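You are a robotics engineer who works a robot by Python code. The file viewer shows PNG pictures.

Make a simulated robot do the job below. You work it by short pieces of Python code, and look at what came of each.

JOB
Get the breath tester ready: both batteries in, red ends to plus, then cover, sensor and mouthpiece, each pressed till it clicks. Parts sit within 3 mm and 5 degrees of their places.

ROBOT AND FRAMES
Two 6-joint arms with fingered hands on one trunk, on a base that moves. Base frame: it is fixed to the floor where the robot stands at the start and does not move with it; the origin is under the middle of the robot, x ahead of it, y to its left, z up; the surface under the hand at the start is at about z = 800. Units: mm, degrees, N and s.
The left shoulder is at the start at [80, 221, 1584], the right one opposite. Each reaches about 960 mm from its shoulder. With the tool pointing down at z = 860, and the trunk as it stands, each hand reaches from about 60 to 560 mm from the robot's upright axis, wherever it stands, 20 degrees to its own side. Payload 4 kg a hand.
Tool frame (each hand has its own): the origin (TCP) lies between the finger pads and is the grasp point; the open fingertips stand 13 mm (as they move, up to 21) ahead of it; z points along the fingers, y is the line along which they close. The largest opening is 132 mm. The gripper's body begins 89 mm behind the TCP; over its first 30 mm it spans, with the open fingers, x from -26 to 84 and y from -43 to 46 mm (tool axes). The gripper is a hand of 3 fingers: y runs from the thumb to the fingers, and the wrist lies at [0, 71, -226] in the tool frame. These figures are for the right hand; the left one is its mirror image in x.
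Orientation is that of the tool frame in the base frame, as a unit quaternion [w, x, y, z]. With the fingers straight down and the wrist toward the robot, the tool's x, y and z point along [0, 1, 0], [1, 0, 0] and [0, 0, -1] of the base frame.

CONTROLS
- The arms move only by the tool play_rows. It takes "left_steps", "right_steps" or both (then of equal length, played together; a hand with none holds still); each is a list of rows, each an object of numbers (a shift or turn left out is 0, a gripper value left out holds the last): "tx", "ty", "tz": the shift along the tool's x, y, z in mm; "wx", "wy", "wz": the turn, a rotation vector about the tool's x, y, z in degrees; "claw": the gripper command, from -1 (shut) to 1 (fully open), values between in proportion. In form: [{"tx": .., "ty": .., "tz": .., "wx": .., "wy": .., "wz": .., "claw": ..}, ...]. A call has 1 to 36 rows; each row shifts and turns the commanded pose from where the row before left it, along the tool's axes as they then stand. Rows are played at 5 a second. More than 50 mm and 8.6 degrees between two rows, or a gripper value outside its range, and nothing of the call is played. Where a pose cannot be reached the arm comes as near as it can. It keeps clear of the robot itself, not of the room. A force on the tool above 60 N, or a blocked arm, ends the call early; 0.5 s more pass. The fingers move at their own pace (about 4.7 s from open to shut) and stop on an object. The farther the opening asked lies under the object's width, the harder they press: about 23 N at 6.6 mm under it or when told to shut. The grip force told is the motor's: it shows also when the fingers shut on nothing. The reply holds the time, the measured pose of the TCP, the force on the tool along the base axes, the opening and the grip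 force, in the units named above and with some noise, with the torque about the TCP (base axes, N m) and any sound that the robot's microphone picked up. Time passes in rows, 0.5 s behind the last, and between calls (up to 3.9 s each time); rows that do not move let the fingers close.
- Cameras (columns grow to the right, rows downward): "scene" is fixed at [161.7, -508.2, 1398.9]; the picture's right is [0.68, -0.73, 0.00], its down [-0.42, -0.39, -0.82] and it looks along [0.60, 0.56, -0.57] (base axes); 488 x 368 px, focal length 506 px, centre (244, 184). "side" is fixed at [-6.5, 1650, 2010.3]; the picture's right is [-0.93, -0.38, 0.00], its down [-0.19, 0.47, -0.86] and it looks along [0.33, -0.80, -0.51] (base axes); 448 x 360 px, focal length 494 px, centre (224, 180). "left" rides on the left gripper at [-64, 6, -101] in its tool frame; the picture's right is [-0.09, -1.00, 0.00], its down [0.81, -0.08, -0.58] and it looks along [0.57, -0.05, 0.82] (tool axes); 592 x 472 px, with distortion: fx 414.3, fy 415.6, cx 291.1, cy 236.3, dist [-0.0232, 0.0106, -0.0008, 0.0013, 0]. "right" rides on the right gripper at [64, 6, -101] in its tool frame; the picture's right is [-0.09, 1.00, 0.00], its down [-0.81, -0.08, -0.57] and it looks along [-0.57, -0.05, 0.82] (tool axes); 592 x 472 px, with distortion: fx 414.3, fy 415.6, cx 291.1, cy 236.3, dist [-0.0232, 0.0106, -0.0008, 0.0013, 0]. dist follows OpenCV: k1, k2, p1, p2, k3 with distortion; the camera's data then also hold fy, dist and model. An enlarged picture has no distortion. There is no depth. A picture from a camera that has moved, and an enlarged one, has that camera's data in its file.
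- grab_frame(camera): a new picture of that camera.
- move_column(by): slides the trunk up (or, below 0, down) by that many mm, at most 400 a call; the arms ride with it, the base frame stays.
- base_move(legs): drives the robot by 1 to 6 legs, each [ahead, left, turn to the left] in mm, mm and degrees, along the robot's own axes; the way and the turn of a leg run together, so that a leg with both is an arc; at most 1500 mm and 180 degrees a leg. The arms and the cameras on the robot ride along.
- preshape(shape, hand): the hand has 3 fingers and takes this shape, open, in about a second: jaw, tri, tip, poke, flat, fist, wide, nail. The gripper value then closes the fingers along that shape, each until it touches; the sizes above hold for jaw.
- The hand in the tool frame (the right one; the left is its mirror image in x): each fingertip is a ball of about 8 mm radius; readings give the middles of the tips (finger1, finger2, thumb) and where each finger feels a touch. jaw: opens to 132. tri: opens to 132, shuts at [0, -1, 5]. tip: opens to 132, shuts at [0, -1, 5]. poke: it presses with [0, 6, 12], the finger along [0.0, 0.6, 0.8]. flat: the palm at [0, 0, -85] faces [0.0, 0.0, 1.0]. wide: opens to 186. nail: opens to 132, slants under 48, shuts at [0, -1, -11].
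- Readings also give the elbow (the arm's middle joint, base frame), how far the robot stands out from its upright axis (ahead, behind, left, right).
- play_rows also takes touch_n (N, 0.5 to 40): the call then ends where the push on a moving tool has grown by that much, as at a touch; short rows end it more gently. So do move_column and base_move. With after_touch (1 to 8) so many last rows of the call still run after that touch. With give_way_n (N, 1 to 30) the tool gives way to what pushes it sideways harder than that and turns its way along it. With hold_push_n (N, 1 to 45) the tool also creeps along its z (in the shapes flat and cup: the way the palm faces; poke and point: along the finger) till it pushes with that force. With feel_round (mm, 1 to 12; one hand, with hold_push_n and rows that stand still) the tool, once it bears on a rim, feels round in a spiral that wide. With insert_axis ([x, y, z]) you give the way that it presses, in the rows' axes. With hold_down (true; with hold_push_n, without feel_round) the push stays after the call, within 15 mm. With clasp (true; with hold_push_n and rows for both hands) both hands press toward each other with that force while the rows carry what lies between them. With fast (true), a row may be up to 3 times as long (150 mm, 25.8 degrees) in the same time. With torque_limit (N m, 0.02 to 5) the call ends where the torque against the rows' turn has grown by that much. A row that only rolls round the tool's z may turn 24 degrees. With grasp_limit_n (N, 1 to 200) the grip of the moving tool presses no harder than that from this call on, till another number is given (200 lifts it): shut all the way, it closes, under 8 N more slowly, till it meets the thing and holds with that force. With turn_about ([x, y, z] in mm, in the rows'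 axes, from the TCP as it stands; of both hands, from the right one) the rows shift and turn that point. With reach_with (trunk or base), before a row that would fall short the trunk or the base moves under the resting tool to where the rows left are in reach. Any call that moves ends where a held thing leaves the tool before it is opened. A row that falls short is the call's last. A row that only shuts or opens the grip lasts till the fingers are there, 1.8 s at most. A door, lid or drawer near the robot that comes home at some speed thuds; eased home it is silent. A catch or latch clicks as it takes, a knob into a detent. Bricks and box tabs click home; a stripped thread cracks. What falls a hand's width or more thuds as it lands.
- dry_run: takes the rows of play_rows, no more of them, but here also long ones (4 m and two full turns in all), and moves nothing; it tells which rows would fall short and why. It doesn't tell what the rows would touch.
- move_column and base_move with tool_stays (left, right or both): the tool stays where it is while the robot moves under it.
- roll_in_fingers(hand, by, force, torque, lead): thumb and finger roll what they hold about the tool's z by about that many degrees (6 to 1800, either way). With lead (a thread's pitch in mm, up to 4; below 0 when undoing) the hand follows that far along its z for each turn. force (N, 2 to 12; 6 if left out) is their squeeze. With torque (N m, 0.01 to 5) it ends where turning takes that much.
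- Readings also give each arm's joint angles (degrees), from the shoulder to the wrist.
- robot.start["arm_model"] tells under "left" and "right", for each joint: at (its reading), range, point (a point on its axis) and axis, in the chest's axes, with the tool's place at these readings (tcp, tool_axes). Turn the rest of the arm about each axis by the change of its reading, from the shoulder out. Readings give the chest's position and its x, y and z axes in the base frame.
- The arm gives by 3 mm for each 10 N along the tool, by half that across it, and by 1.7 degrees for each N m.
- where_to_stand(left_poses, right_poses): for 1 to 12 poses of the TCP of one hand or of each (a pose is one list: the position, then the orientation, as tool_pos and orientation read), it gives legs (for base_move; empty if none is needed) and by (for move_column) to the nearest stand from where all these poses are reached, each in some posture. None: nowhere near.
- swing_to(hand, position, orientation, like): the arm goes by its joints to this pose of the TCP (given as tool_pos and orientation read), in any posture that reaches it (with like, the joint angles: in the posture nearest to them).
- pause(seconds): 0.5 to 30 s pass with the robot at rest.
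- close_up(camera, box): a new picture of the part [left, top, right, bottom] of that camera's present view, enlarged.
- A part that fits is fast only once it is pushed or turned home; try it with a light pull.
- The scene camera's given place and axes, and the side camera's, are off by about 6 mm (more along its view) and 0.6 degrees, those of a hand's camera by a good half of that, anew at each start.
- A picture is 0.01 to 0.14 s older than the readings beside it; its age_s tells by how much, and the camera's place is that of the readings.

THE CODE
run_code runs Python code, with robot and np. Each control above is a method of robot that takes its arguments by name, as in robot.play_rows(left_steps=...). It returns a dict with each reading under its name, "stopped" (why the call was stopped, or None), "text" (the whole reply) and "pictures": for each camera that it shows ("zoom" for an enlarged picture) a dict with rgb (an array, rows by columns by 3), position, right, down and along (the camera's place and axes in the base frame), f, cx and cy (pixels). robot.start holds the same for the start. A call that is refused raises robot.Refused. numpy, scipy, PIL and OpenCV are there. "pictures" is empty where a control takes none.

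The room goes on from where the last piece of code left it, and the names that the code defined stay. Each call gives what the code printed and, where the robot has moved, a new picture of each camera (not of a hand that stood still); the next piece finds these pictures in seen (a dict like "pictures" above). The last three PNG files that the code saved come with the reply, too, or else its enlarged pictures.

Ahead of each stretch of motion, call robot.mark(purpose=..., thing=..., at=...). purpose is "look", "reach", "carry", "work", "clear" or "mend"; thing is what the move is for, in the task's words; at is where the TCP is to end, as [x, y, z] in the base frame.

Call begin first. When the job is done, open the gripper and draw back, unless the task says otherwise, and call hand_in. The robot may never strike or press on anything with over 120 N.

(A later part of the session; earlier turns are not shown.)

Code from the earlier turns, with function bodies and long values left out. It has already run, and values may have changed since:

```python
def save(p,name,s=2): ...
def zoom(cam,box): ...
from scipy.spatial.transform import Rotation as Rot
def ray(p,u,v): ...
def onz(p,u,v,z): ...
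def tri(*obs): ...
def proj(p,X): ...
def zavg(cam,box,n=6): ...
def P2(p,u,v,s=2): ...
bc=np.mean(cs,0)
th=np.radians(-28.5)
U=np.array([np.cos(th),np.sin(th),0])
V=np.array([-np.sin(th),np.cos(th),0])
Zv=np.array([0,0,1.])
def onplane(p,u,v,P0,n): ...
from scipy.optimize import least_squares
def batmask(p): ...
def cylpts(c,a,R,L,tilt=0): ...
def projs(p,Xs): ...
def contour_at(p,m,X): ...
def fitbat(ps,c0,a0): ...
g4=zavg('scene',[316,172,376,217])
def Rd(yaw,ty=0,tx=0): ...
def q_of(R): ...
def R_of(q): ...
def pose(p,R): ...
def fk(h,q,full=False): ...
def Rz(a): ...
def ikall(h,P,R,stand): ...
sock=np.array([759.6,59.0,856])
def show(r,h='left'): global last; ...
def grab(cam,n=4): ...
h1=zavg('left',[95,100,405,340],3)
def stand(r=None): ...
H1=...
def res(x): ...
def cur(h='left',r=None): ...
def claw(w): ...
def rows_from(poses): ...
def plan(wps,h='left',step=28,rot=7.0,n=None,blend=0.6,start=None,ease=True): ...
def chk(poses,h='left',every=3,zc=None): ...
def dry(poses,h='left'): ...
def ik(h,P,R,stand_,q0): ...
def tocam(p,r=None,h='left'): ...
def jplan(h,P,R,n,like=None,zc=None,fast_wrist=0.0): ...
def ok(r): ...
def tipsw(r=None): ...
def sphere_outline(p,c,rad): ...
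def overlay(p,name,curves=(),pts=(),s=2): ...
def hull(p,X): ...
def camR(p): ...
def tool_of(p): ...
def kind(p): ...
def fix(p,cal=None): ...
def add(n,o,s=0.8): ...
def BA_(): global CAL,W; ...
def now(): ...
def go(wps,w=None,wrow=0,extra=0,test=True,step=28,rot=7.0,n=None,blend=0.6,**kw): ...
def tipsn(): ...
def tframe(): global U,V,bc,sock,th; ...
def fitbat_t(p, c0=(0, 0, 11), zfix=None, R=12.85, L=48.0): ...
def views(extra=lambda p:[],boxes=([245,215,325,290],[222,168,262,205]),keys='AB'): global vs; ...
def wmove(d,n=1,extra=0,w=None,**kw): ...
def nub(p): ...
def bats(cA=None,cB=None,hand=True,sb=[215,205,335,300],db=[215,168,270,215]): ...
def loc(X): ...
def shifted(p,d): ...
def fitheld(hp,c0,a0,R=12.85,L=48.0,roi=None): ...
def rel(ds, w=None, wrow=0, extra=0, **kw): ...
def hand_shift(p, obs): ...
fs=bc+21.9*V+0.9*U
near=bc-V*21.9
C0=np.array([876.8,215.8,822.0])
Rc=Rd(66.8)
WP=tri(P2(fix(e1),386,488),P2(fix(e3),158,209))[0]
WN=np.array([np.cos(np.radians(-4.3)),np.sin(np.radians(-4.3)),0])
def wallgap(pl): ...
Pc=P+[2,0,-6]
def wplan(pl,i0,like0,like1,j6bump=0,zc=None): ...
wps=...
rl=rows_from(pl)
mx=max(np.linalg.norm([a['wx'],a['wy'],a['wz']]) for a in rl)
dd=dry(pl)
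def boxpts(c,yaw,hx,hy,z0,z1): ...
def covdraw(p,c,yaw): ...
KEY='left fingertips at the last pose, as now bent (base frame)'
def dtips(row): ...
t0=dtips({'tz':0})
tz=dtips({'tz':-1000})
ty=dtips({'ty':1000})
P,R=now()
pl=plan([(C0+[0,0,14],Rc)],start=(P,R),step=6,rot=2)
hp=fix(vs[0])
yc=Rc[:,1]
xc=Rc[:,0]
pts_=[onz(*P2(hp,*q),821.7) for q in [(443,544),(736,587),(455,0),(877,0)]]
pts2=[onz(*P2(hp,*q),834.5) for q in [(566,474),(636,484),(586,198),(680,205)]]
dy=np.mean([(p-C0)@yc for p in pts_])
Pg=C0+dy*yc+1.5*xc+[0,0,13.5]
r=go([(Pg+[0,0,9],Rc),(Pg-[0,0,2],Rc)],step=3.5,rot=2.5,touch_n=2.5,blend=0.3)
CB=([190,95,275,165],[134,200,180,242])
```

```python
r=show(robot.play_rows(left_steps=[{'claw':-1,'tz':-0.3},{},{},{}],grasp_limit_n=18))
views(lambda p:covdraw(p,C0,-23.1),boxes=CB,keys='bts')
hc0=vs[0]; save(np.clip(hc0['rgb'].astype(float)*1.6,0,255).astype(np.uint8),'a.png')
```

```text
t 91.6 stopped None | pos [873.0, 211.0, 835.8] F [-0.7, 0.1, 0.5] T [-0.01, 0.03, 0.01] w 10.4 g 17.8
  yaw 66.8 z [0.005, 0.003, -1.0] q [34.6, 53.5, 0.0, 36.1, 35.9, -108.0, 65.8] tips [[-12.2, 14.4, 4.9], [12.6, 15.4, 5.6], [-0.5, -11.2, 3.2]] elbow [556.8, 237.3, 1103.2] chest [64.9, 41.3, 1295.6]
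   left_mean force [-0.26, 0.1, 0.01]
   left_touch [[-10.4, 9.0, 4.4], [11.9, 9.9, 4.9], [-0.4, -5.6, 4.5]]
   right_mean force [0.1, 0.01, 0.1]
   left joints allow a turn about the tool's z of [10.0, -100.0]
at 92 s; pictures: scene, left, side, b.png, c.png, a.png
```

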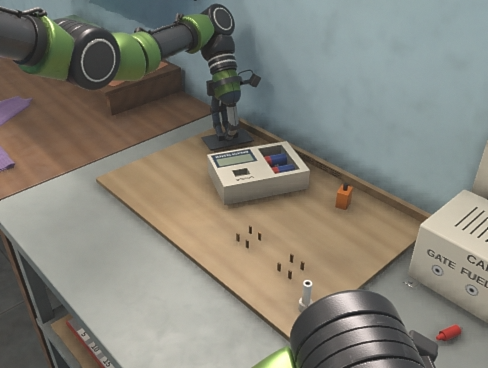

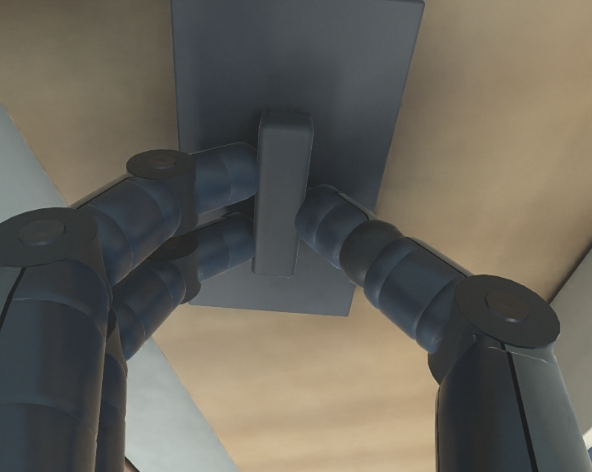

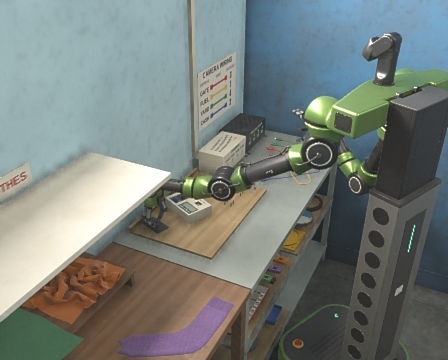

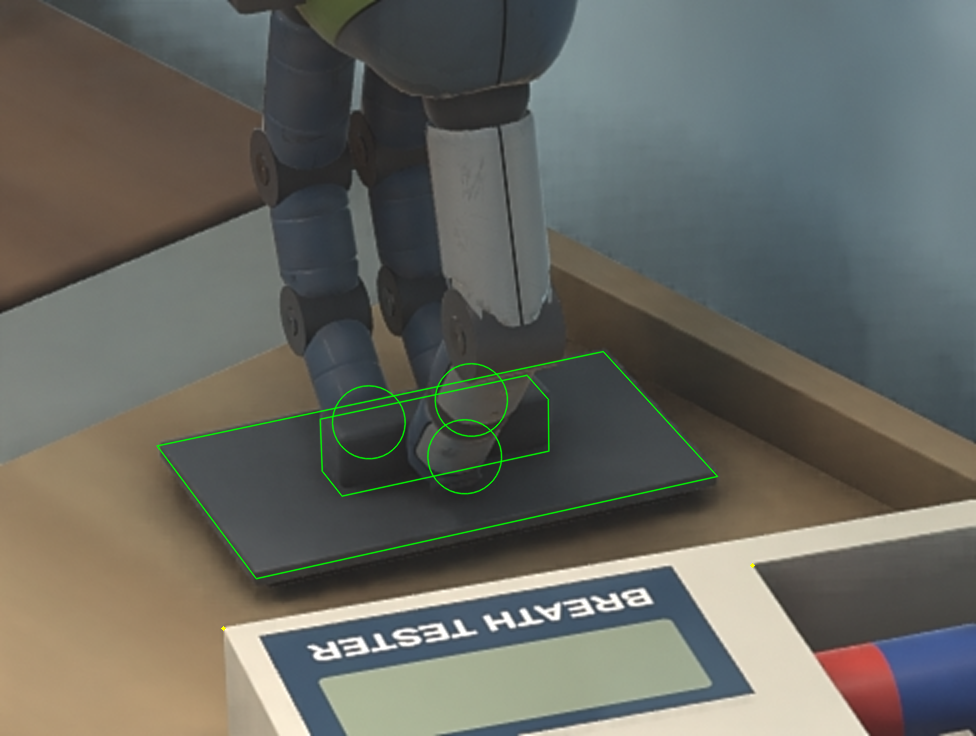

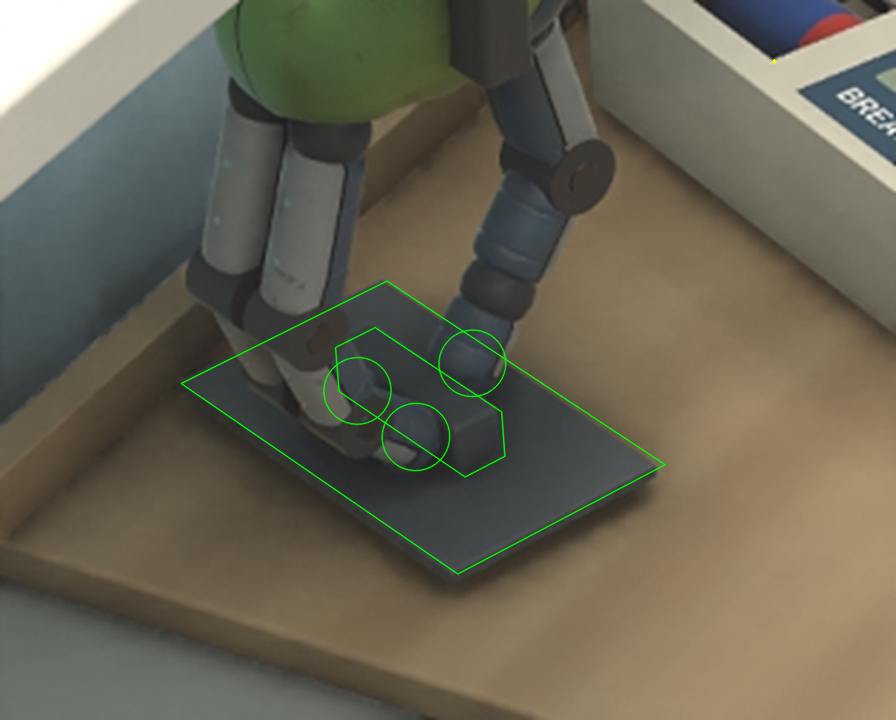

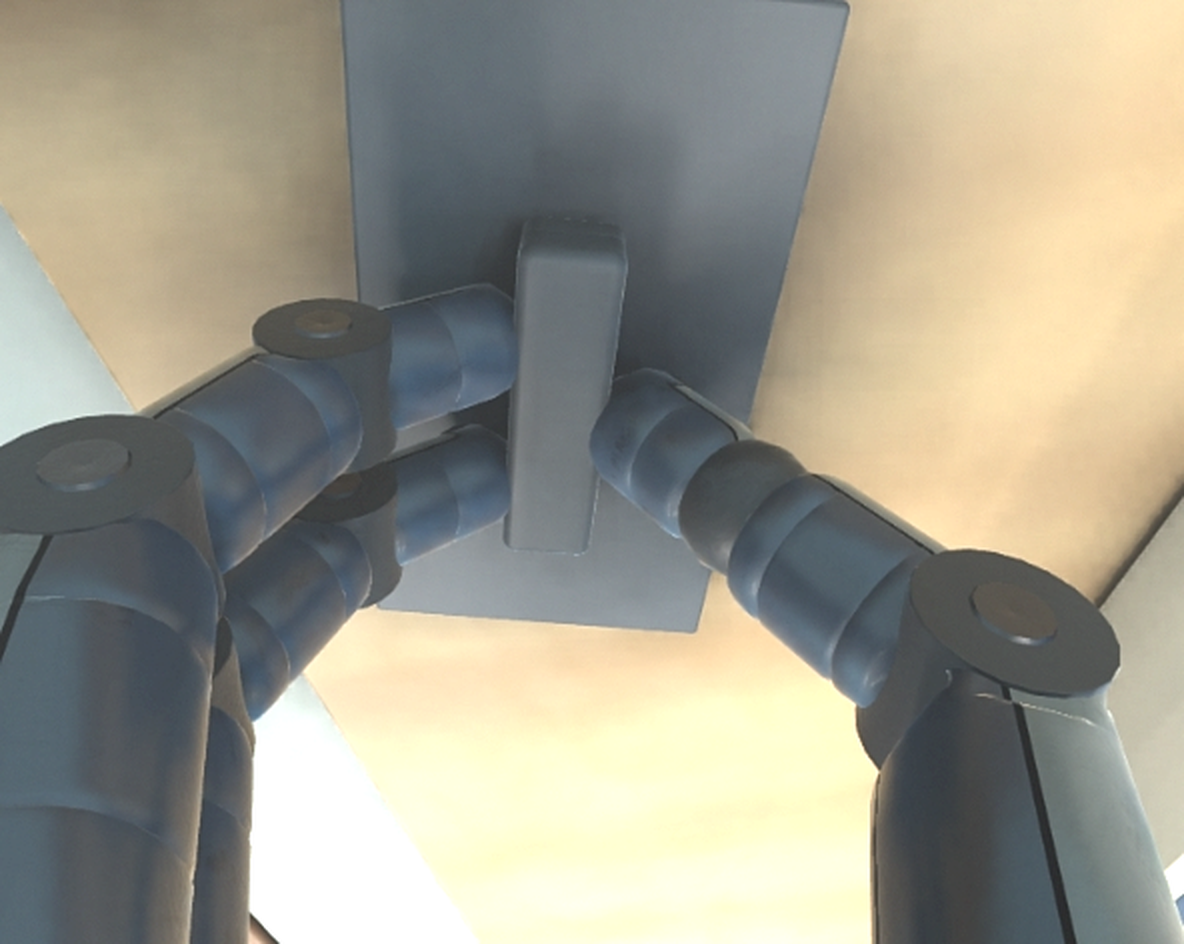

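```python
cc_=np.array([-4,2,14.0]); Rp=Rd(th+180); Pp=bc+[0,0,3]-Rp@cc_
robot.mark(purpose='carry',thing='cover',at=Pp.tolist())
r=rel([[0,0,3],[0,0,4],[-0.5,0,5]])
if ok(r):
    P,R=now()
    wps=[(P+[-8,-4,16],Rd(72)),([852,170,898],Rd(100)),(Pp+[0,20,27],Rd(145)),(Pp+[0,0,19],Rp)]
    pl=plan(wps,start=(P,R),step=20,rot=6.5); print(wallgap(pl))
    r=go(wps,step=20,rot=6.5)
views(lambda p:covdraw(p,bc+[0,0,22],th+90),boxes=([235,110,325,190],[158,172,208,220]),keys='bts')
```

```text
t 92.6 stopped None | pos [872.4, 210.8, 846.2] F [0.2, 0.4, 0.1] T [0.0, -0.01, 0.02] w 10.4 g 18.3
  yaw 66.8 z [0.005, 0.003, -1.0] q [34.7, 52.9, 0.0, 39.3, 36.4, -110.1, 67.4] tips [[-12.2, 14.4, 4.9], [12.6, 15.4, 5.6], [-0.5, -11.2, 3.2]] elbow [557.2, 238.7, 1102.2] chest [64.8, 41.4, 1295.6]
   left_touch [[-11.2, 9.0, 5.1], [11.9, 8.9, 4.4], [0.8, -5.2, 4.0]]
   left joints allow a turn about the tool's z of [20.0, -100.0]
[13, 16, 19, 22, 25, 28, 33, 36, 40, 45, 50, 56, 62, 69, 66, 64]
t 96.1 stopped None | pos [840.6, 29.2, 897.7] F [-0.2, -0.3, -1.0] T [-0.02, 0.01, -0.03] w 10.4 g 17.6
  yaw 151.2 z [0.002, 0.001, -1.0] q [13.8, 32.9, 0.0, 84.5, 9.4, -78.3, 166.8] tips [[-12.2, 14.4, 4.9], [12.6, 15.4, 5.6], [-0.5, -11.2, 3.2]] elbow [468.9, 145.2, 1002.0] chest [63.9, 40.7, 1295.2]
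   left_touch [[-11.6, 8.9, 5.5], [12.1, 8.7, 4.3], [0.0, -4.9, 4.0]]
   left joints allow a turn about the tool's z of [90.0, 0.0]
  cam-derived [841.8  29.8 896.4] aim [842.   30.5 896.1]
at 96 s; pictures: scene, left, side, a.png, b.png, c.png
```

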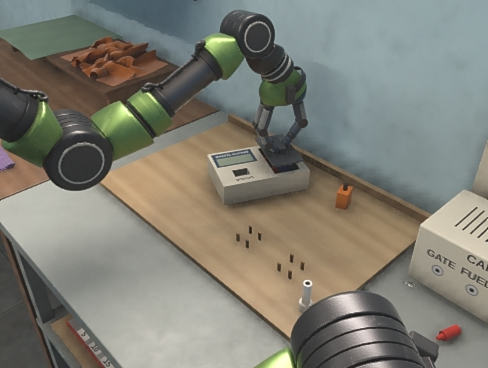

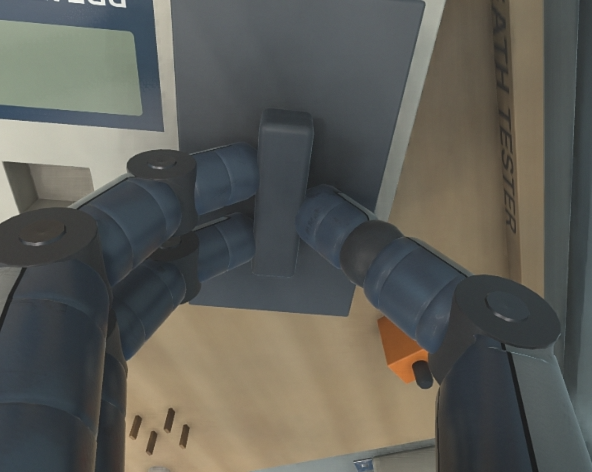

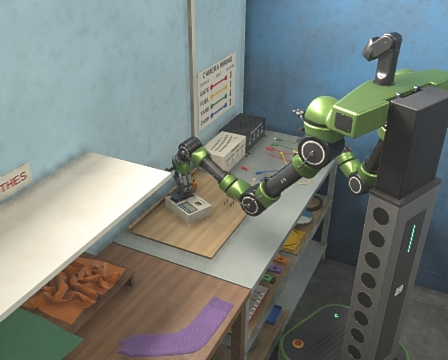

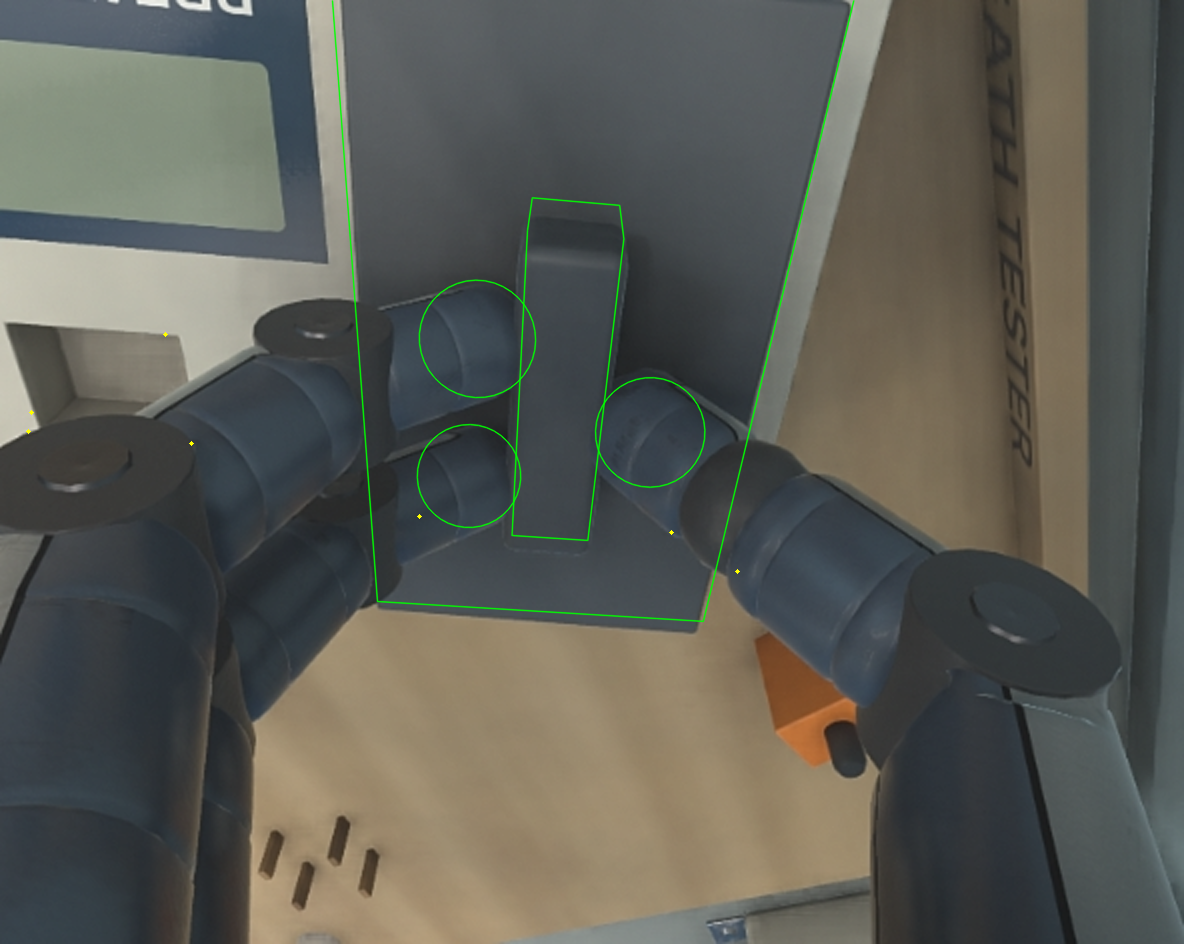

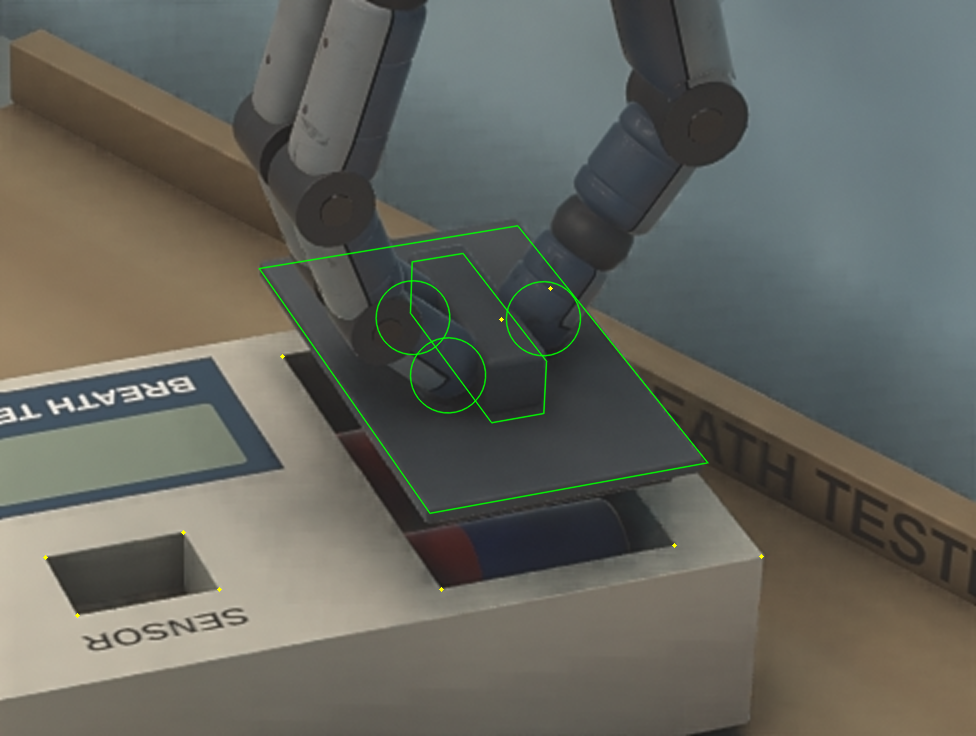

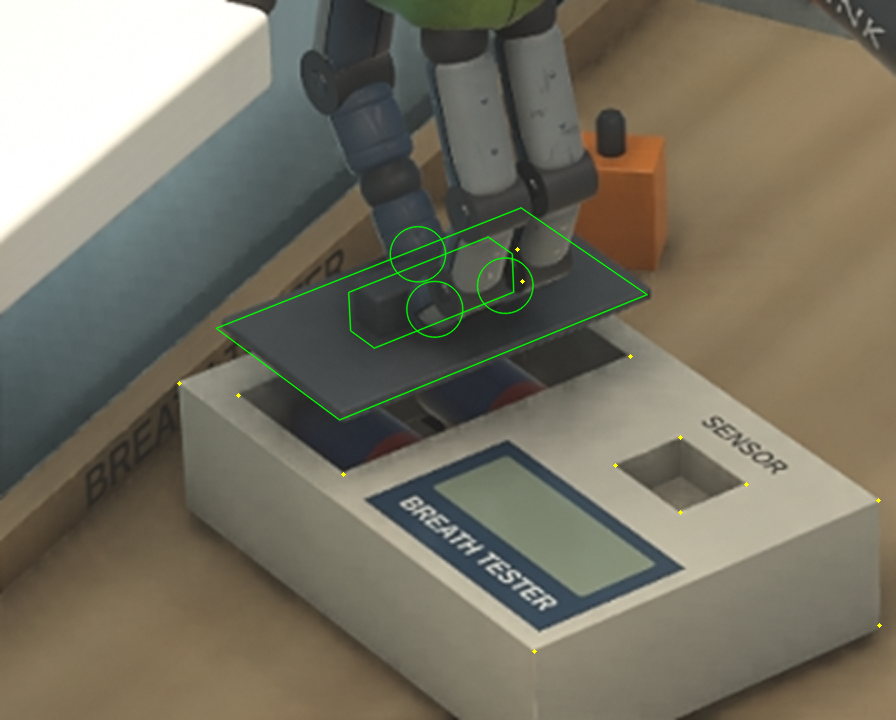

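```python
def bright(p,name,g=0.6): save((255*(p['rgb']/255.)**g).astype(np.uint8),name)
k1=zavg('scene',[252,128,312,182],5); k2=zavg('side',[164,182,208,217],6)
bright(k1,'a.png'); bright(k2,'b.png')
```

```text
at 96 s; pictures: a.png, b.png
```

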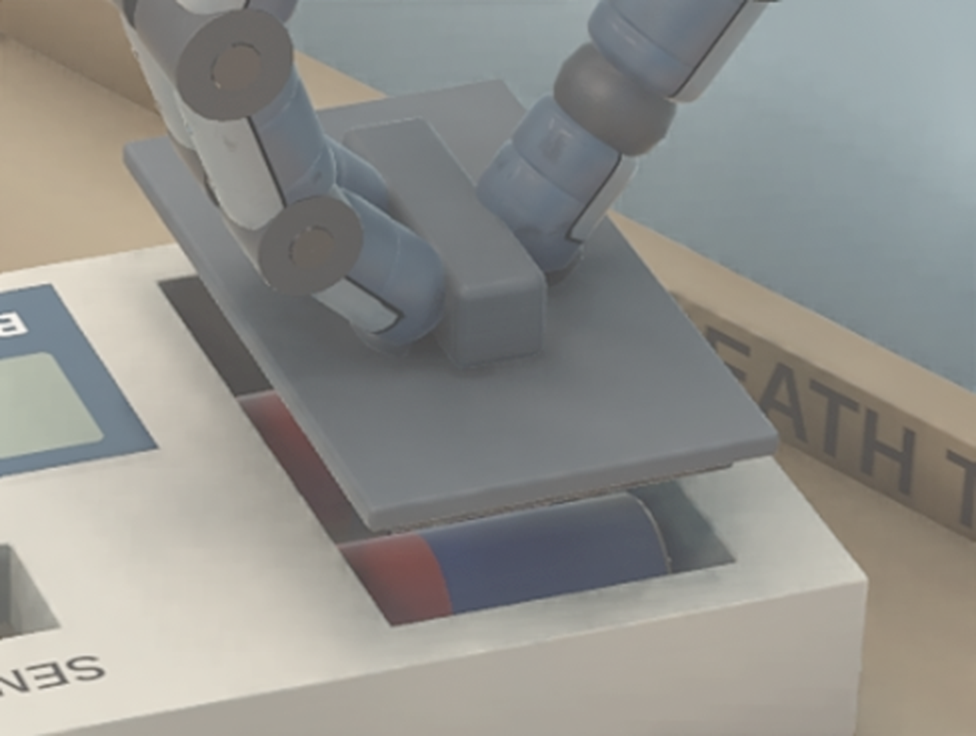

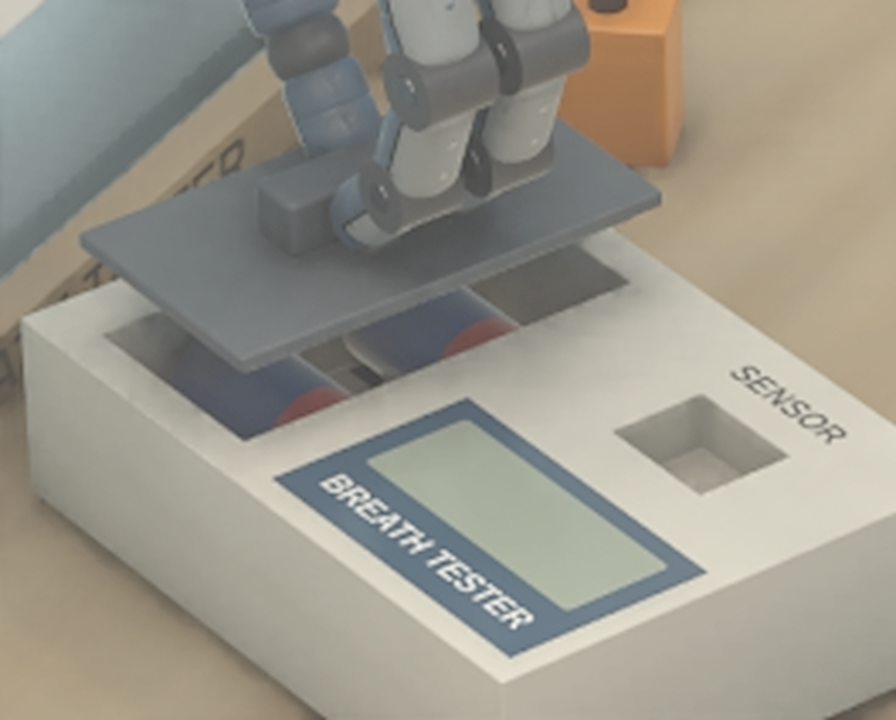

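```python
def local_fix(p,obs):
    q=fix(p); e=np.array([np.array(P2(q,*uv)[1:])-proj(q,W[k]) for k,uv in obs.items()]); print('pix off',e.round(1).tolist())
    q['cx']=q['cx']+e[:,0].mean(); q['cy']=q['cy']+e[:,1].mean(); return q
K1=local_fix(k1,{'bay_l':(157,282),'bay_n':(390,627),'bay_r':(736,561),'top_right':(867,579)})
K2=local_fix(k2,{'bay_l':(246,440),'bay_n':(631,281),'bay_f':(103,335),'top_far':(22,319),'top_FL':(502,684)})
def fitrigid(obs,x0,R0,prior=None):
    def res(x):
        R=Rot.from_rotvec(np.radians(x[3:6])).as_matrix(); R=R0@R
        o=np.concatenate([proj(p,x[:3]+R@np.array(m,float))-np.array(P2(p,*uv)[1:]) for p,m,uv in obs])
        return o if prior is None else np.r_[o,x[3:6]/prior]
    r=least_squares(res,[*x0,0,0,0]); return r.x[:3],r.x[3:],r.fun
a,b=31.2,54.0
obs=[(K1,(-a,b,0),(123,145)),(K1,(a,b,0),(501,79)),(K1,(a,-b,0),(779,437)),(K1,(-a,-b,0),(370,513)),(K2,(-a,b,0),(244,361)),(K2,(a,b,0),(79,235)),(K2,(-a,-b,0),(663,192))]
c,w,e=fitrigid(obs,bc+[0,0,22],Rz(th)); print(loc(c),w,e)
for i,j in((0,4),(1,5),(3,6)): X,e=tri(P2(K1,*obs[i][2]),P2(K2,*obs[j][2])); print(loc(X),e)
print('lip corner',loc(onz(*P2(K1,733,467),c[2]-9)))
hp=fix(vs[0]); P,R=now()
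c2,w2,e2=fitrigid([(hp,(-a,-b,0),(378,608)),(hp,(a,-b,0),(696,633)),(hp,(a,b,0),(849,6)),(hp,(-7,-24.5,13),(504,550)),(hp,(7,-24.5,13),(588,555))],c,Rz(th),prior=1.5); print(loc(c2),w2,e2,R.T@(c2-P))
```

```text
pix off [[0.8, -0.0], [-0.2, -0.0], [0.0, -0.5], [0.8, 0.7]]
pix off [[0.8, -1.4], [-1.2, -1.0], [0.5, -0.5], [0.5, -0.2], [-0.4, 0.3]]
[ -1.   -1.2 883.8] [ 0.3 -0.4 -0.3] [-1.7 -0.2  1.   0.6  1.3 -0.2 -0.4 -0.3  0.  -0.2 -0.4 -0.2  0.5  0.9]
[-31.6  52.8 883.7] [0.2, 0.2]
[ 30.1  52.7 884.5] [0.1, 0.1]
[-32.3 -55.1 883.4] [0.2, 0.2]
lip corner [ 26.2 -47.8 874.8]
[ -0.4  -3.2 882. ] [ 0.5 -0.7  0. ] [-0.1  0.9  0.8 -0.6  0.2  0.4 -1.2 -0.7  0.2 -0.1  0.3 -0.5  0. ] [-1.5  2.6 14.5]
at 96 s; pictures: none, as the robot has not moved
```

```python
r=rel([0.5*U+0.6*V-4*Zv]*2+[-2.5*Zv]*2+[-1.5*Zv]*6,touch_n=3)
k1=zavg('scene',[252,128,312,182],4); k2=zavg('side',[164,182,208,217],5)
bright(k1,'a.png'); bright(k2,'b.png'); print(loc(now()[0]))
```

```text
t 98.7 stopped stopped in row 10 (left hand): the force on the tool changed by as much as was asked; the commanded pose now lies on the row's line, as far along as the tool got | pos [841.8, 29.3, 876.8] F [0.5, -2.2, -1.2] T [0.01, 0.07, 0.03] w 10.9 g 18.3
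  yaw 151.2 z [-0.001, 0.002, -1.0] q [14.0, 32.1, 0.0, 82.4, 9.6, -75.5, 166.1] tips [[-12.4, 14.8, 5.5], [13.5, 14.4, 4.7], [-0.5, -11.2, 3.2]] elbow [459.5, 142.4, 999.2] chest [63.9, 40.4, 1295.1]
   left_touch [[-10.3, 9.3, 4.6], [12.0, 9.2, 4.5], [0.2, -5.2, 4.4]]
   left joints allow a turn about the tool's z of [100.0, 0.0]
   heard snap
   stopped in row 10 (left hand) the force on the tool changed by as much as was asked; the commanded pose now lies on the row's line, as far along as the tool got
[  2.9  -3.8 876.8]
at 99 s; pictures: scene, left, side, a.png, b.png
```

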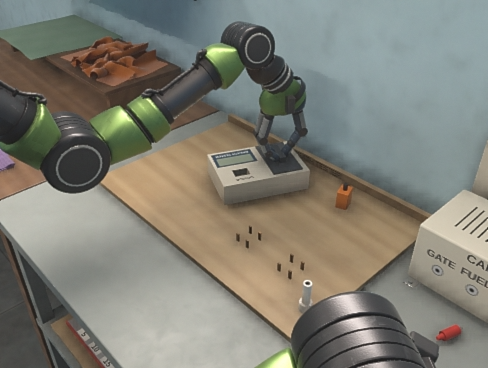

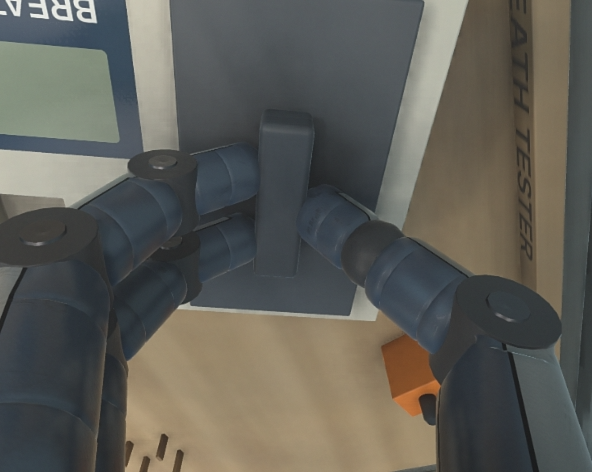

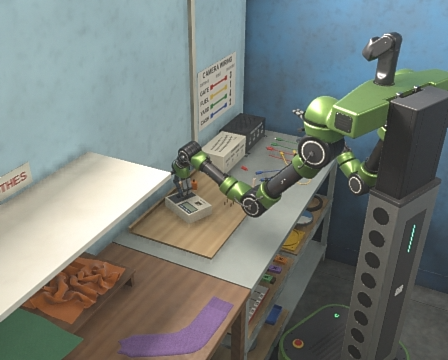

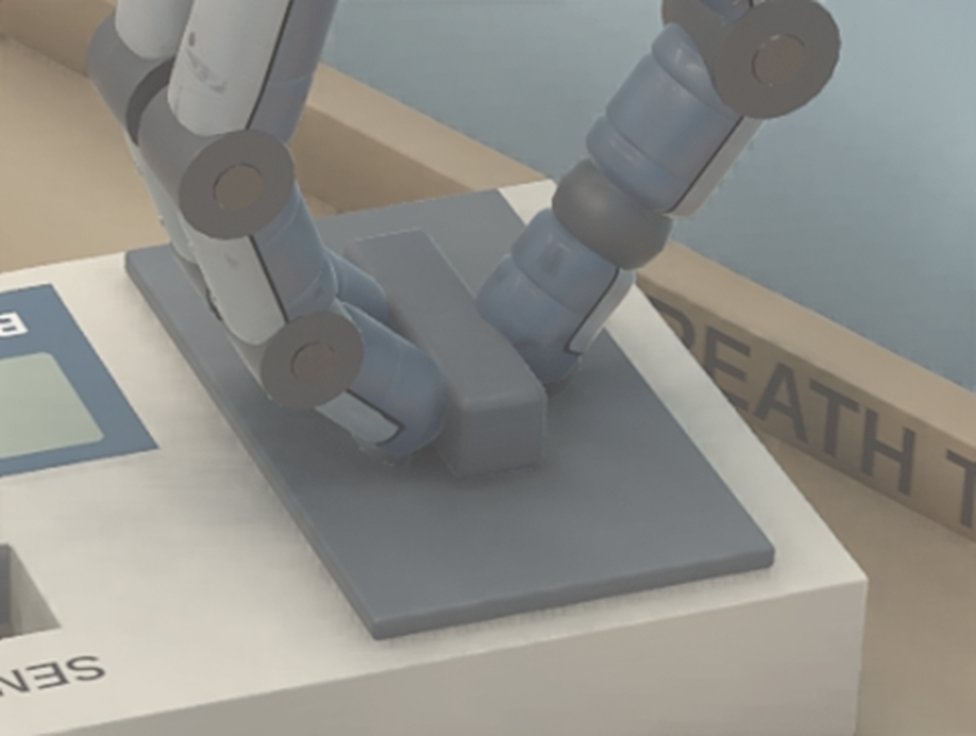

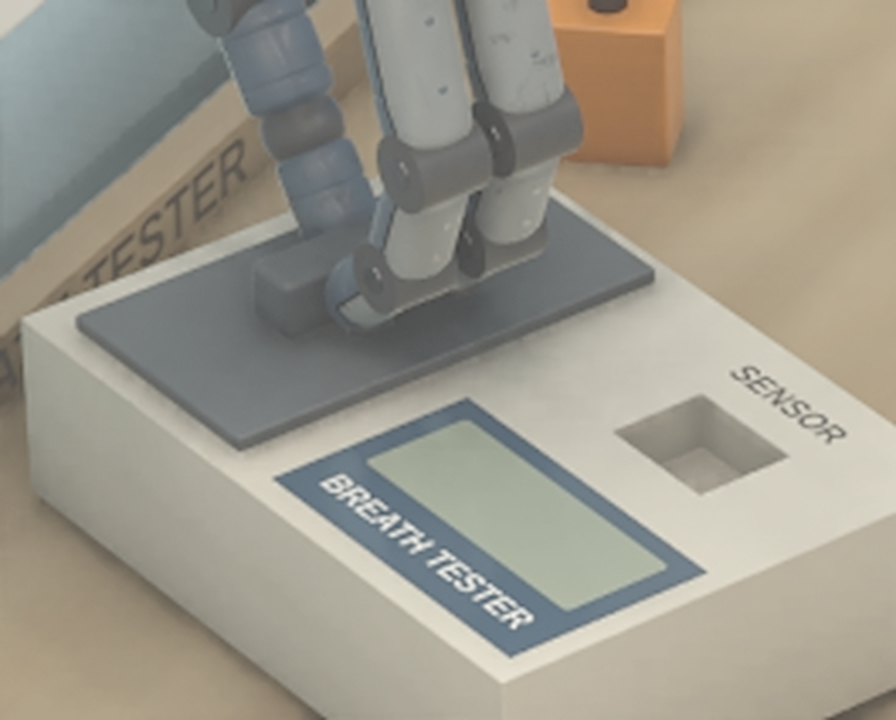

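```python
obs=[(K1,(-a,b,0),(125,253)),(K1,(a,b,0),(497,189)),(K1,(a,-b,0),(775,548)),(K1,(-a,-b,0),(375,625)),(K2,(-a,b,0),(239,440)),(K2,(a,b,0),(75,315)),(K2,(-a,-b,0),(655,270))]
c,w,e=fitrigid(obs,bc+[0,0,3],Rz(th)); print(loc(c),w,e)
robot.mark(purpose='work',thing='cover',at=now()[0].tolist())
r=rel([-1.3*Zv-0.2*V]*3,extra=0)
r=rel([1.9*Zv]*3,extra=2)
```

```text
[  0.3   0.3 863.8] [0.3 0.  0.1] [-1.6 -0.3  1.3 -0.3  1.9  0.2 -1.  -0.5  0.6  0.4 -0.7  0.5  0.7  0.6]
t 99.5 stopped None | pos [841.6, 29.4, 876.6] F [0.0, -1.3, 4.6] T [0.09, 0.04, 0.02] w 10.9 g 17.8
  yaw 151.2 z [0.001, 0.003, -1.0] q [13.9, 32.0, 0.0, 82.3, 9.6, -75.2, 166.1] tips [[-12.4, 14.8, 5.5], [13.5, 14.4, 4.7], [-0.5, -11.2, 3.2]] elbow [459.5, 142.1, 998.2] chest [62.9, 40.5, 1295.6]
   left_touch [[-10.8, 10.3, 7.3], [12.0, 8.6, 5.2], [0.1, -6.9, 5.9]]
   left joints allow a turn about the tool's z of [100.0, 0.0]
t 100.6 stopped None | pos [841.5, 29.9, 878.0] F [4.2, -2.2, -5.2] T [0.01, -0.01, 0.01] w 10.9 g 17.6
  yaw 151.2 z [-0.002, 0.003, -1.0] q [14.0, 31.9, 0.0, 82.9, 9.6, -75.8, 166.2] tips [[-12.4, 14.8, 5.5], [13.5, 14.4, 4.7], [-0.5, -12.3, 3.8]] elbow [460.0, 145.2, 996.9] chest [66.1, 41.1, 1296.5]
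   left_mean force [3.46, -2.47, -4.51]
   left_touch [[-12.7, 7.7, 4.9], [12.2, 7.6, 5.1], [-0.3, -5.9, 4.1]]
   right_mean force [-0.55, 0.17, -0.23]
   left joints allow a turn about the tool's z of [100.0, 0.0]
at 101 s; pictures: scene, side
```

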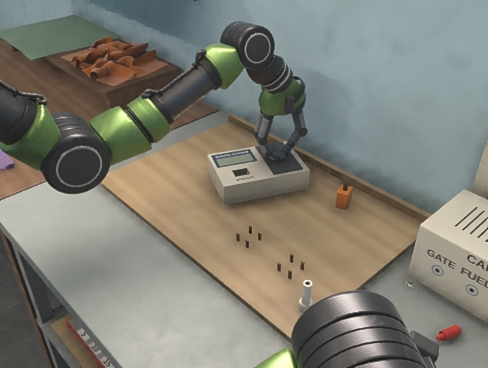

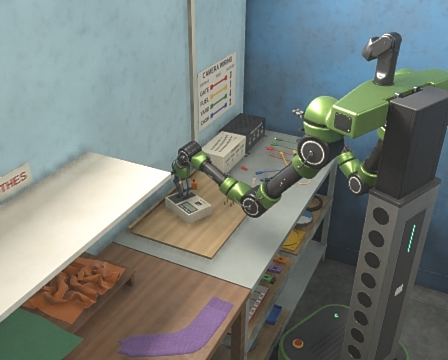

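```python
Fg4=fix(g4); zb=812.5
sb=[onz(*P2(Fg4,*q),zb) for q in [(314,575),(488,627)]]; n=np.cross(sb[1]-sb[0],Zv)
st=[onplane(*P2(Fg4,*q),sb[0],n) for q in [(343,334),(521,387)]]; print(sb,st)
zs=st[0][2]; sc=[onz(*P2(Fg4,*q),zs) for q in [(343,334),(521,387),(601,251),(428,203)]]; S0=np.mean(sc,0); print(S0,W['nip'])
for i in range(4):
    d=sc[(i+1)%4]-sc[i]; print(np.linalg.norm(d),np.degrees(np.arctan2(d[1],d[0])))
Fh1=fix(h1)
print([loc(W[k]) for k in('s1','s2','s3','s4')],[loc(onz(*P2(Fh1,*H1[k]),bc[2])) for k in('s1','s2','s3','s4')])
w4=onz(*P2(Fh1,*H1['s4']),bc[2]); print('floor',onplane(*P2(Fh1,757,469),w4,V),onplane(*P2(Fh1,917,481),w4,V))
print('wall gap',(WP-S0)@WN)
for zc_ in (1296,1350,1390,1420,1450):
    for P_,y,j7 in ((S0+[0,0,-2],105.4,110),(S0+[0,0,60],105.4,110),(sock+[0,0,48],61.4,70),(sock+[0,0,14],61.4,70),([600,-224,858],110,150),(sock+[0,0,65],130,140)):
        q,e,pts=ik('left',P_,Rd(y),stand()[:3]+[zc_],[0,50,0,50,0,-80,j7]); print(zc_,P_,y,q.round(),round(e,1),pts[3].round())
```

```text
[array([ 841.5, -110.9,  812.5]), array([ 847. , -131.5,  812.5])] [array([ 841.4, -110.7,  847.5]), array([ 847. , -131.4,  847.2])]
[ 858.6 -117.1  847.5] [ 856.7 -118.1  862.2]
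21.53833058894137 -75.89888073928995
30.478978063865704 16.00066351293086
21.18622790536188 105.2245918540306
30.053949260400287 -164.65175107238076
[array([-102.4,  -12.6,  860.2]), array([-102.5,  -35.8,  860.1]), array([-71.1, -35.8, 860.1]), array([-71.4, -12.3, 860.1])] [array([-102.5,  -12.3,  860.1]), array([-102.5,  -35.7,  860.1]), array([-71.1, -35.8, 860.1]), array([-71.2, -12.1, 860.1])]
floor [772.6  59.2 845.7] [746.8  73.3 845.4]
wall gap 96.31249871219
1296 [ 858.6 -117.1  845.5] 105.4 [  6.  51.   0.  42.  33. -70. 122.] 0.0 [ 522.   81. 1090.]
1296 [ 858.6 -117.1  907.5] 105.4 [  6.  51.   0.  52.  31. -78. 128.] 0.0 [ 524.   81. 1093.]
1296 [754.4  55.4 908.1] 61.4 [  20.   31.    0.   86.   46. -115.   95.] 35.4 [454. 167. 995.]
1296 [754.4  55.4 874.1] 61.4 [  20.   31.    0.   82.   44. -115.   91.] 21.6 [452. 167. 994.]
1296 [600, -224, 858] 110 [-18.  22.   0.  95.  15. -80. 158.] 0.0 [352.  75. 963.]
1296 [754.4  55.4 925.1] 130 [ 17.  25.   0. 102.  24. -94. 150.] 0.0 [420. 164. 973.]
1350 [ 858.6 -117.1  845.5] 105.4 [  6.  54.   0.  26.  36. -59. 115.] 0.0 [ 533.   77. 1164.]
1350 [ 858.6 -117.1  907.5] 105.4 [  6.  51.   0.  44.  33. -71. 123.] 0.0 [ 522.   81. 1143.]
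1350 [754.4  55.4 908.1] 61.4 [  20.   31.    0.   79.   43. -115.   89.] 13.0 [ 452.  167. 1048.]
1350 [754.4  55.4 874.1] 61.4 [  20.   31.    0.   74.   41. -114.   84.] 0.0 [ 452.  167. 1047.]
1350 [600, -224, 858] 110 [-18.  19.   0.  89.  16. -72. 156.] 0.0 [ 343.   85. 1010.]
1350 [754.4  55.4 925.1] 130 [ 17.  21.   0.  98.  24. -87. 147.] 0.0 [ 398.  168. 1015.]
1390 [ 858.6 -117.1  845.5] 105.4 [  6.  58.   0.  12.  41. -49. 106.] 8.1 [ 543.   72. 1224.]
1390 [ 858.6 -117.1  907.5] 105.4 [  6.  52.   0.  34.  34. -64. 119.] 0.0 [ 526.   80. 1191.]
1390 [754.4  55.4 908.1] 61.4 [  20.   30.    0.   74.   41. -114.   84.] 0.0 [ 451.  168. 1087.]
1390 [754.4  55.4 874.1] 61.4 [  20.   30.    0.   69.   40. -110.   80.] 0.0 [ 448.  168. 1085.]
1390 [600, -224, 858] 110 [-18.  18.   0.  84.  17. -66. 154.] 0.0 [ 338.   89. 1047.]
1390 [754.4  55.4 925.1] 130 [ 17.  19.   0.  94.  24. -81. 144.] 0.0 [ 386.  171. 1049.]
1420 [ 858.6 -117.1  845.5] 105.4 [  6.  55.   0.  12.  43. -46. 103.] 18.3 [ 536.   74. 1240.]
1420 [ 858.6 -117.1  907.5] 105.4 [  6.  56.   0.  21.  38. -57. 112.] 0.0 [ 539.   74. 1245.]
1420 [754.4  55.4 908.1] 61.4 [  20.   30.    0.   69.   40. -110.   81.] 0.0 [ 448.  168. 1115.]
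1420 [754.4  55.4 874.1] 61.4 [  20.   30.    0.   64.   39. -106.   77.] 0.0 [ 448.  168. 1115.]
1420 [600, -224, 858] 110 [-18.  18.   0.  79.  17. -61. 153.] 0.0 [ 337.   90. 1076.]
1420 [754.4  55.4 925.1] 130 [ 17.  18.   0.  91.  25. -77. 142.] 0.0 [ 379.  172. 1075.]
1450 [ 858.6 -117.1  845.5] 105.4 [  6.  53.   0.  12.  46. -42.  99.] 29.7 [ 528.   76. 1256.]
1450 [ 858.6 -117.1  907.5] 105.4 [  6.  58.   0.  12.  41. -50. 106.] 7.5 [ 543.   72. 1285.]
1450 [754.4  55.4 908.1] 61.4 [  20.   30.    0.   65.   39. -106.   77.] 0.0 [ 448.  168. 1145.]
1450 [754.4  55.4 874.1] 61.4 [  20.   30.    0.   58.   38. -102.   73.] 0.0 [ 451.  168. 1147.]
1450 [600, -224, 858] 110 [-18.  18.   0.  74.  18. -56. 151.] 0.0 [ 338.   90. 1107.]
1450 [754.4  55.4 925.1] 130 [ 17.  17.   0.  87.  25. -73. 140.] 0.0 [ 374.  173. 1103.]
at 101 s; pictures: none, as the robot has not moved
```

```python
robot.mark(purpose='clear',thing='cover',at=(now()[0]+[0,0,35]).tolist())
r=rel([-1.2*Zv,0*Zv],w=22,wrow=0)
r=show(robot.move_column(by=32,tool_stays='right'))
S0=np.array([858.0,-117.4,847.5]); Rg=Rd(105.3); Pg=S0+[0,0,-1.5]
robot.mark(purpose='reach',thing='sensor',at=Pg.tolist())
P,R=now(); wps=[(Pg+[-14,22,64],Rd(110)),(Pg+[-5,0,42],Rg)]
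pl=plan(wps,start=(P,R)); print(wallgap(pl))
r=go(wps,w=36)
def sensdraw(p,c,yaw): return [projs(p,boxpts(c,yaw,15,11,0,0)[:4]),hull(p,boxpts(c,yaw,15,11,-35,0))]
views(lambda p:sensdraw(p,S0,15.3)+covdraw(p,bc+[0,0,3.5],th+90)[:1],boxes=([250,120,390,220],[160,160,220,220]),keys='tsn')
```

```text
t 102.0 stopped None | pos [839.7, 29.2, 879.1] F [-0.5, -0.2, -0.5] T [0.02, -0.03, 0.02] w 22.9 g 0.1
  yaw 151.1 z [-0.001, 0.002, -1.0] q [13.9, 31.9, 0.0, 82.8, 9.6, -75.7, 166.2] tips [[-11.7, 19.2, 4.5], [11.9, 19.2, 4.8], [0.1, -18.8, 4.4]] elbow [457.3, 147.9, 999.1] chest [64.4, 40.5, 1295.6]
   left joints allow a turn about the tool's z of [100.0, 0.0]
t 103.1 stopped None | pos [842.1, 30.7, 910.2] F [-0.5, 0.0, 0.7] T [0.02, -0.01, -0.04] w 23.2 g 0.1
  yaw 151.1 z [-0.001, 0.002, -1.0] q [14.0, 32.0, 0.0, 82.5, 9.7, -75.5, 166.1] tips [[-11.7, 19.2, 4.5], [11.9, 19.2, 4.8], [-0.3, -20.0, 4.1]] elbow [458.5, 142.9, 1033.7] chest [63.6, 41.7, 1327.1]
[63, 64, 63, 55, 47, 40, 33, 27, 18, 13]
t 105.5 stopped None | pos [853.7, -121.6, 888.2] F [0.3, -0.3, -0.1] T [0.01, -0.01, 0.01] w 36.5 g 0.1
  yaw 105.9 z [0.004, 0.001, -1.0] q [5.1, 47.7, 0.0, 50.6, 31.5, -73.0, 126.0] tips [[-12.4, 26.3, 5.2], [12.6, 26.1, 4.6], [0.1, -27.0, 3.9]] elbow [514.7, 79.7, 1105.7] chest [63.8, 41.3, 1326.9]
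   left joints allow a turn about the tool's z of [30.0, -40.0]
  cam-derived [ 856.5 -121.7  886.5] aim [ 853.  -117.4  888. ]
at 106 s; pictures: scene, left, side, a.png, b.png, c.png
```

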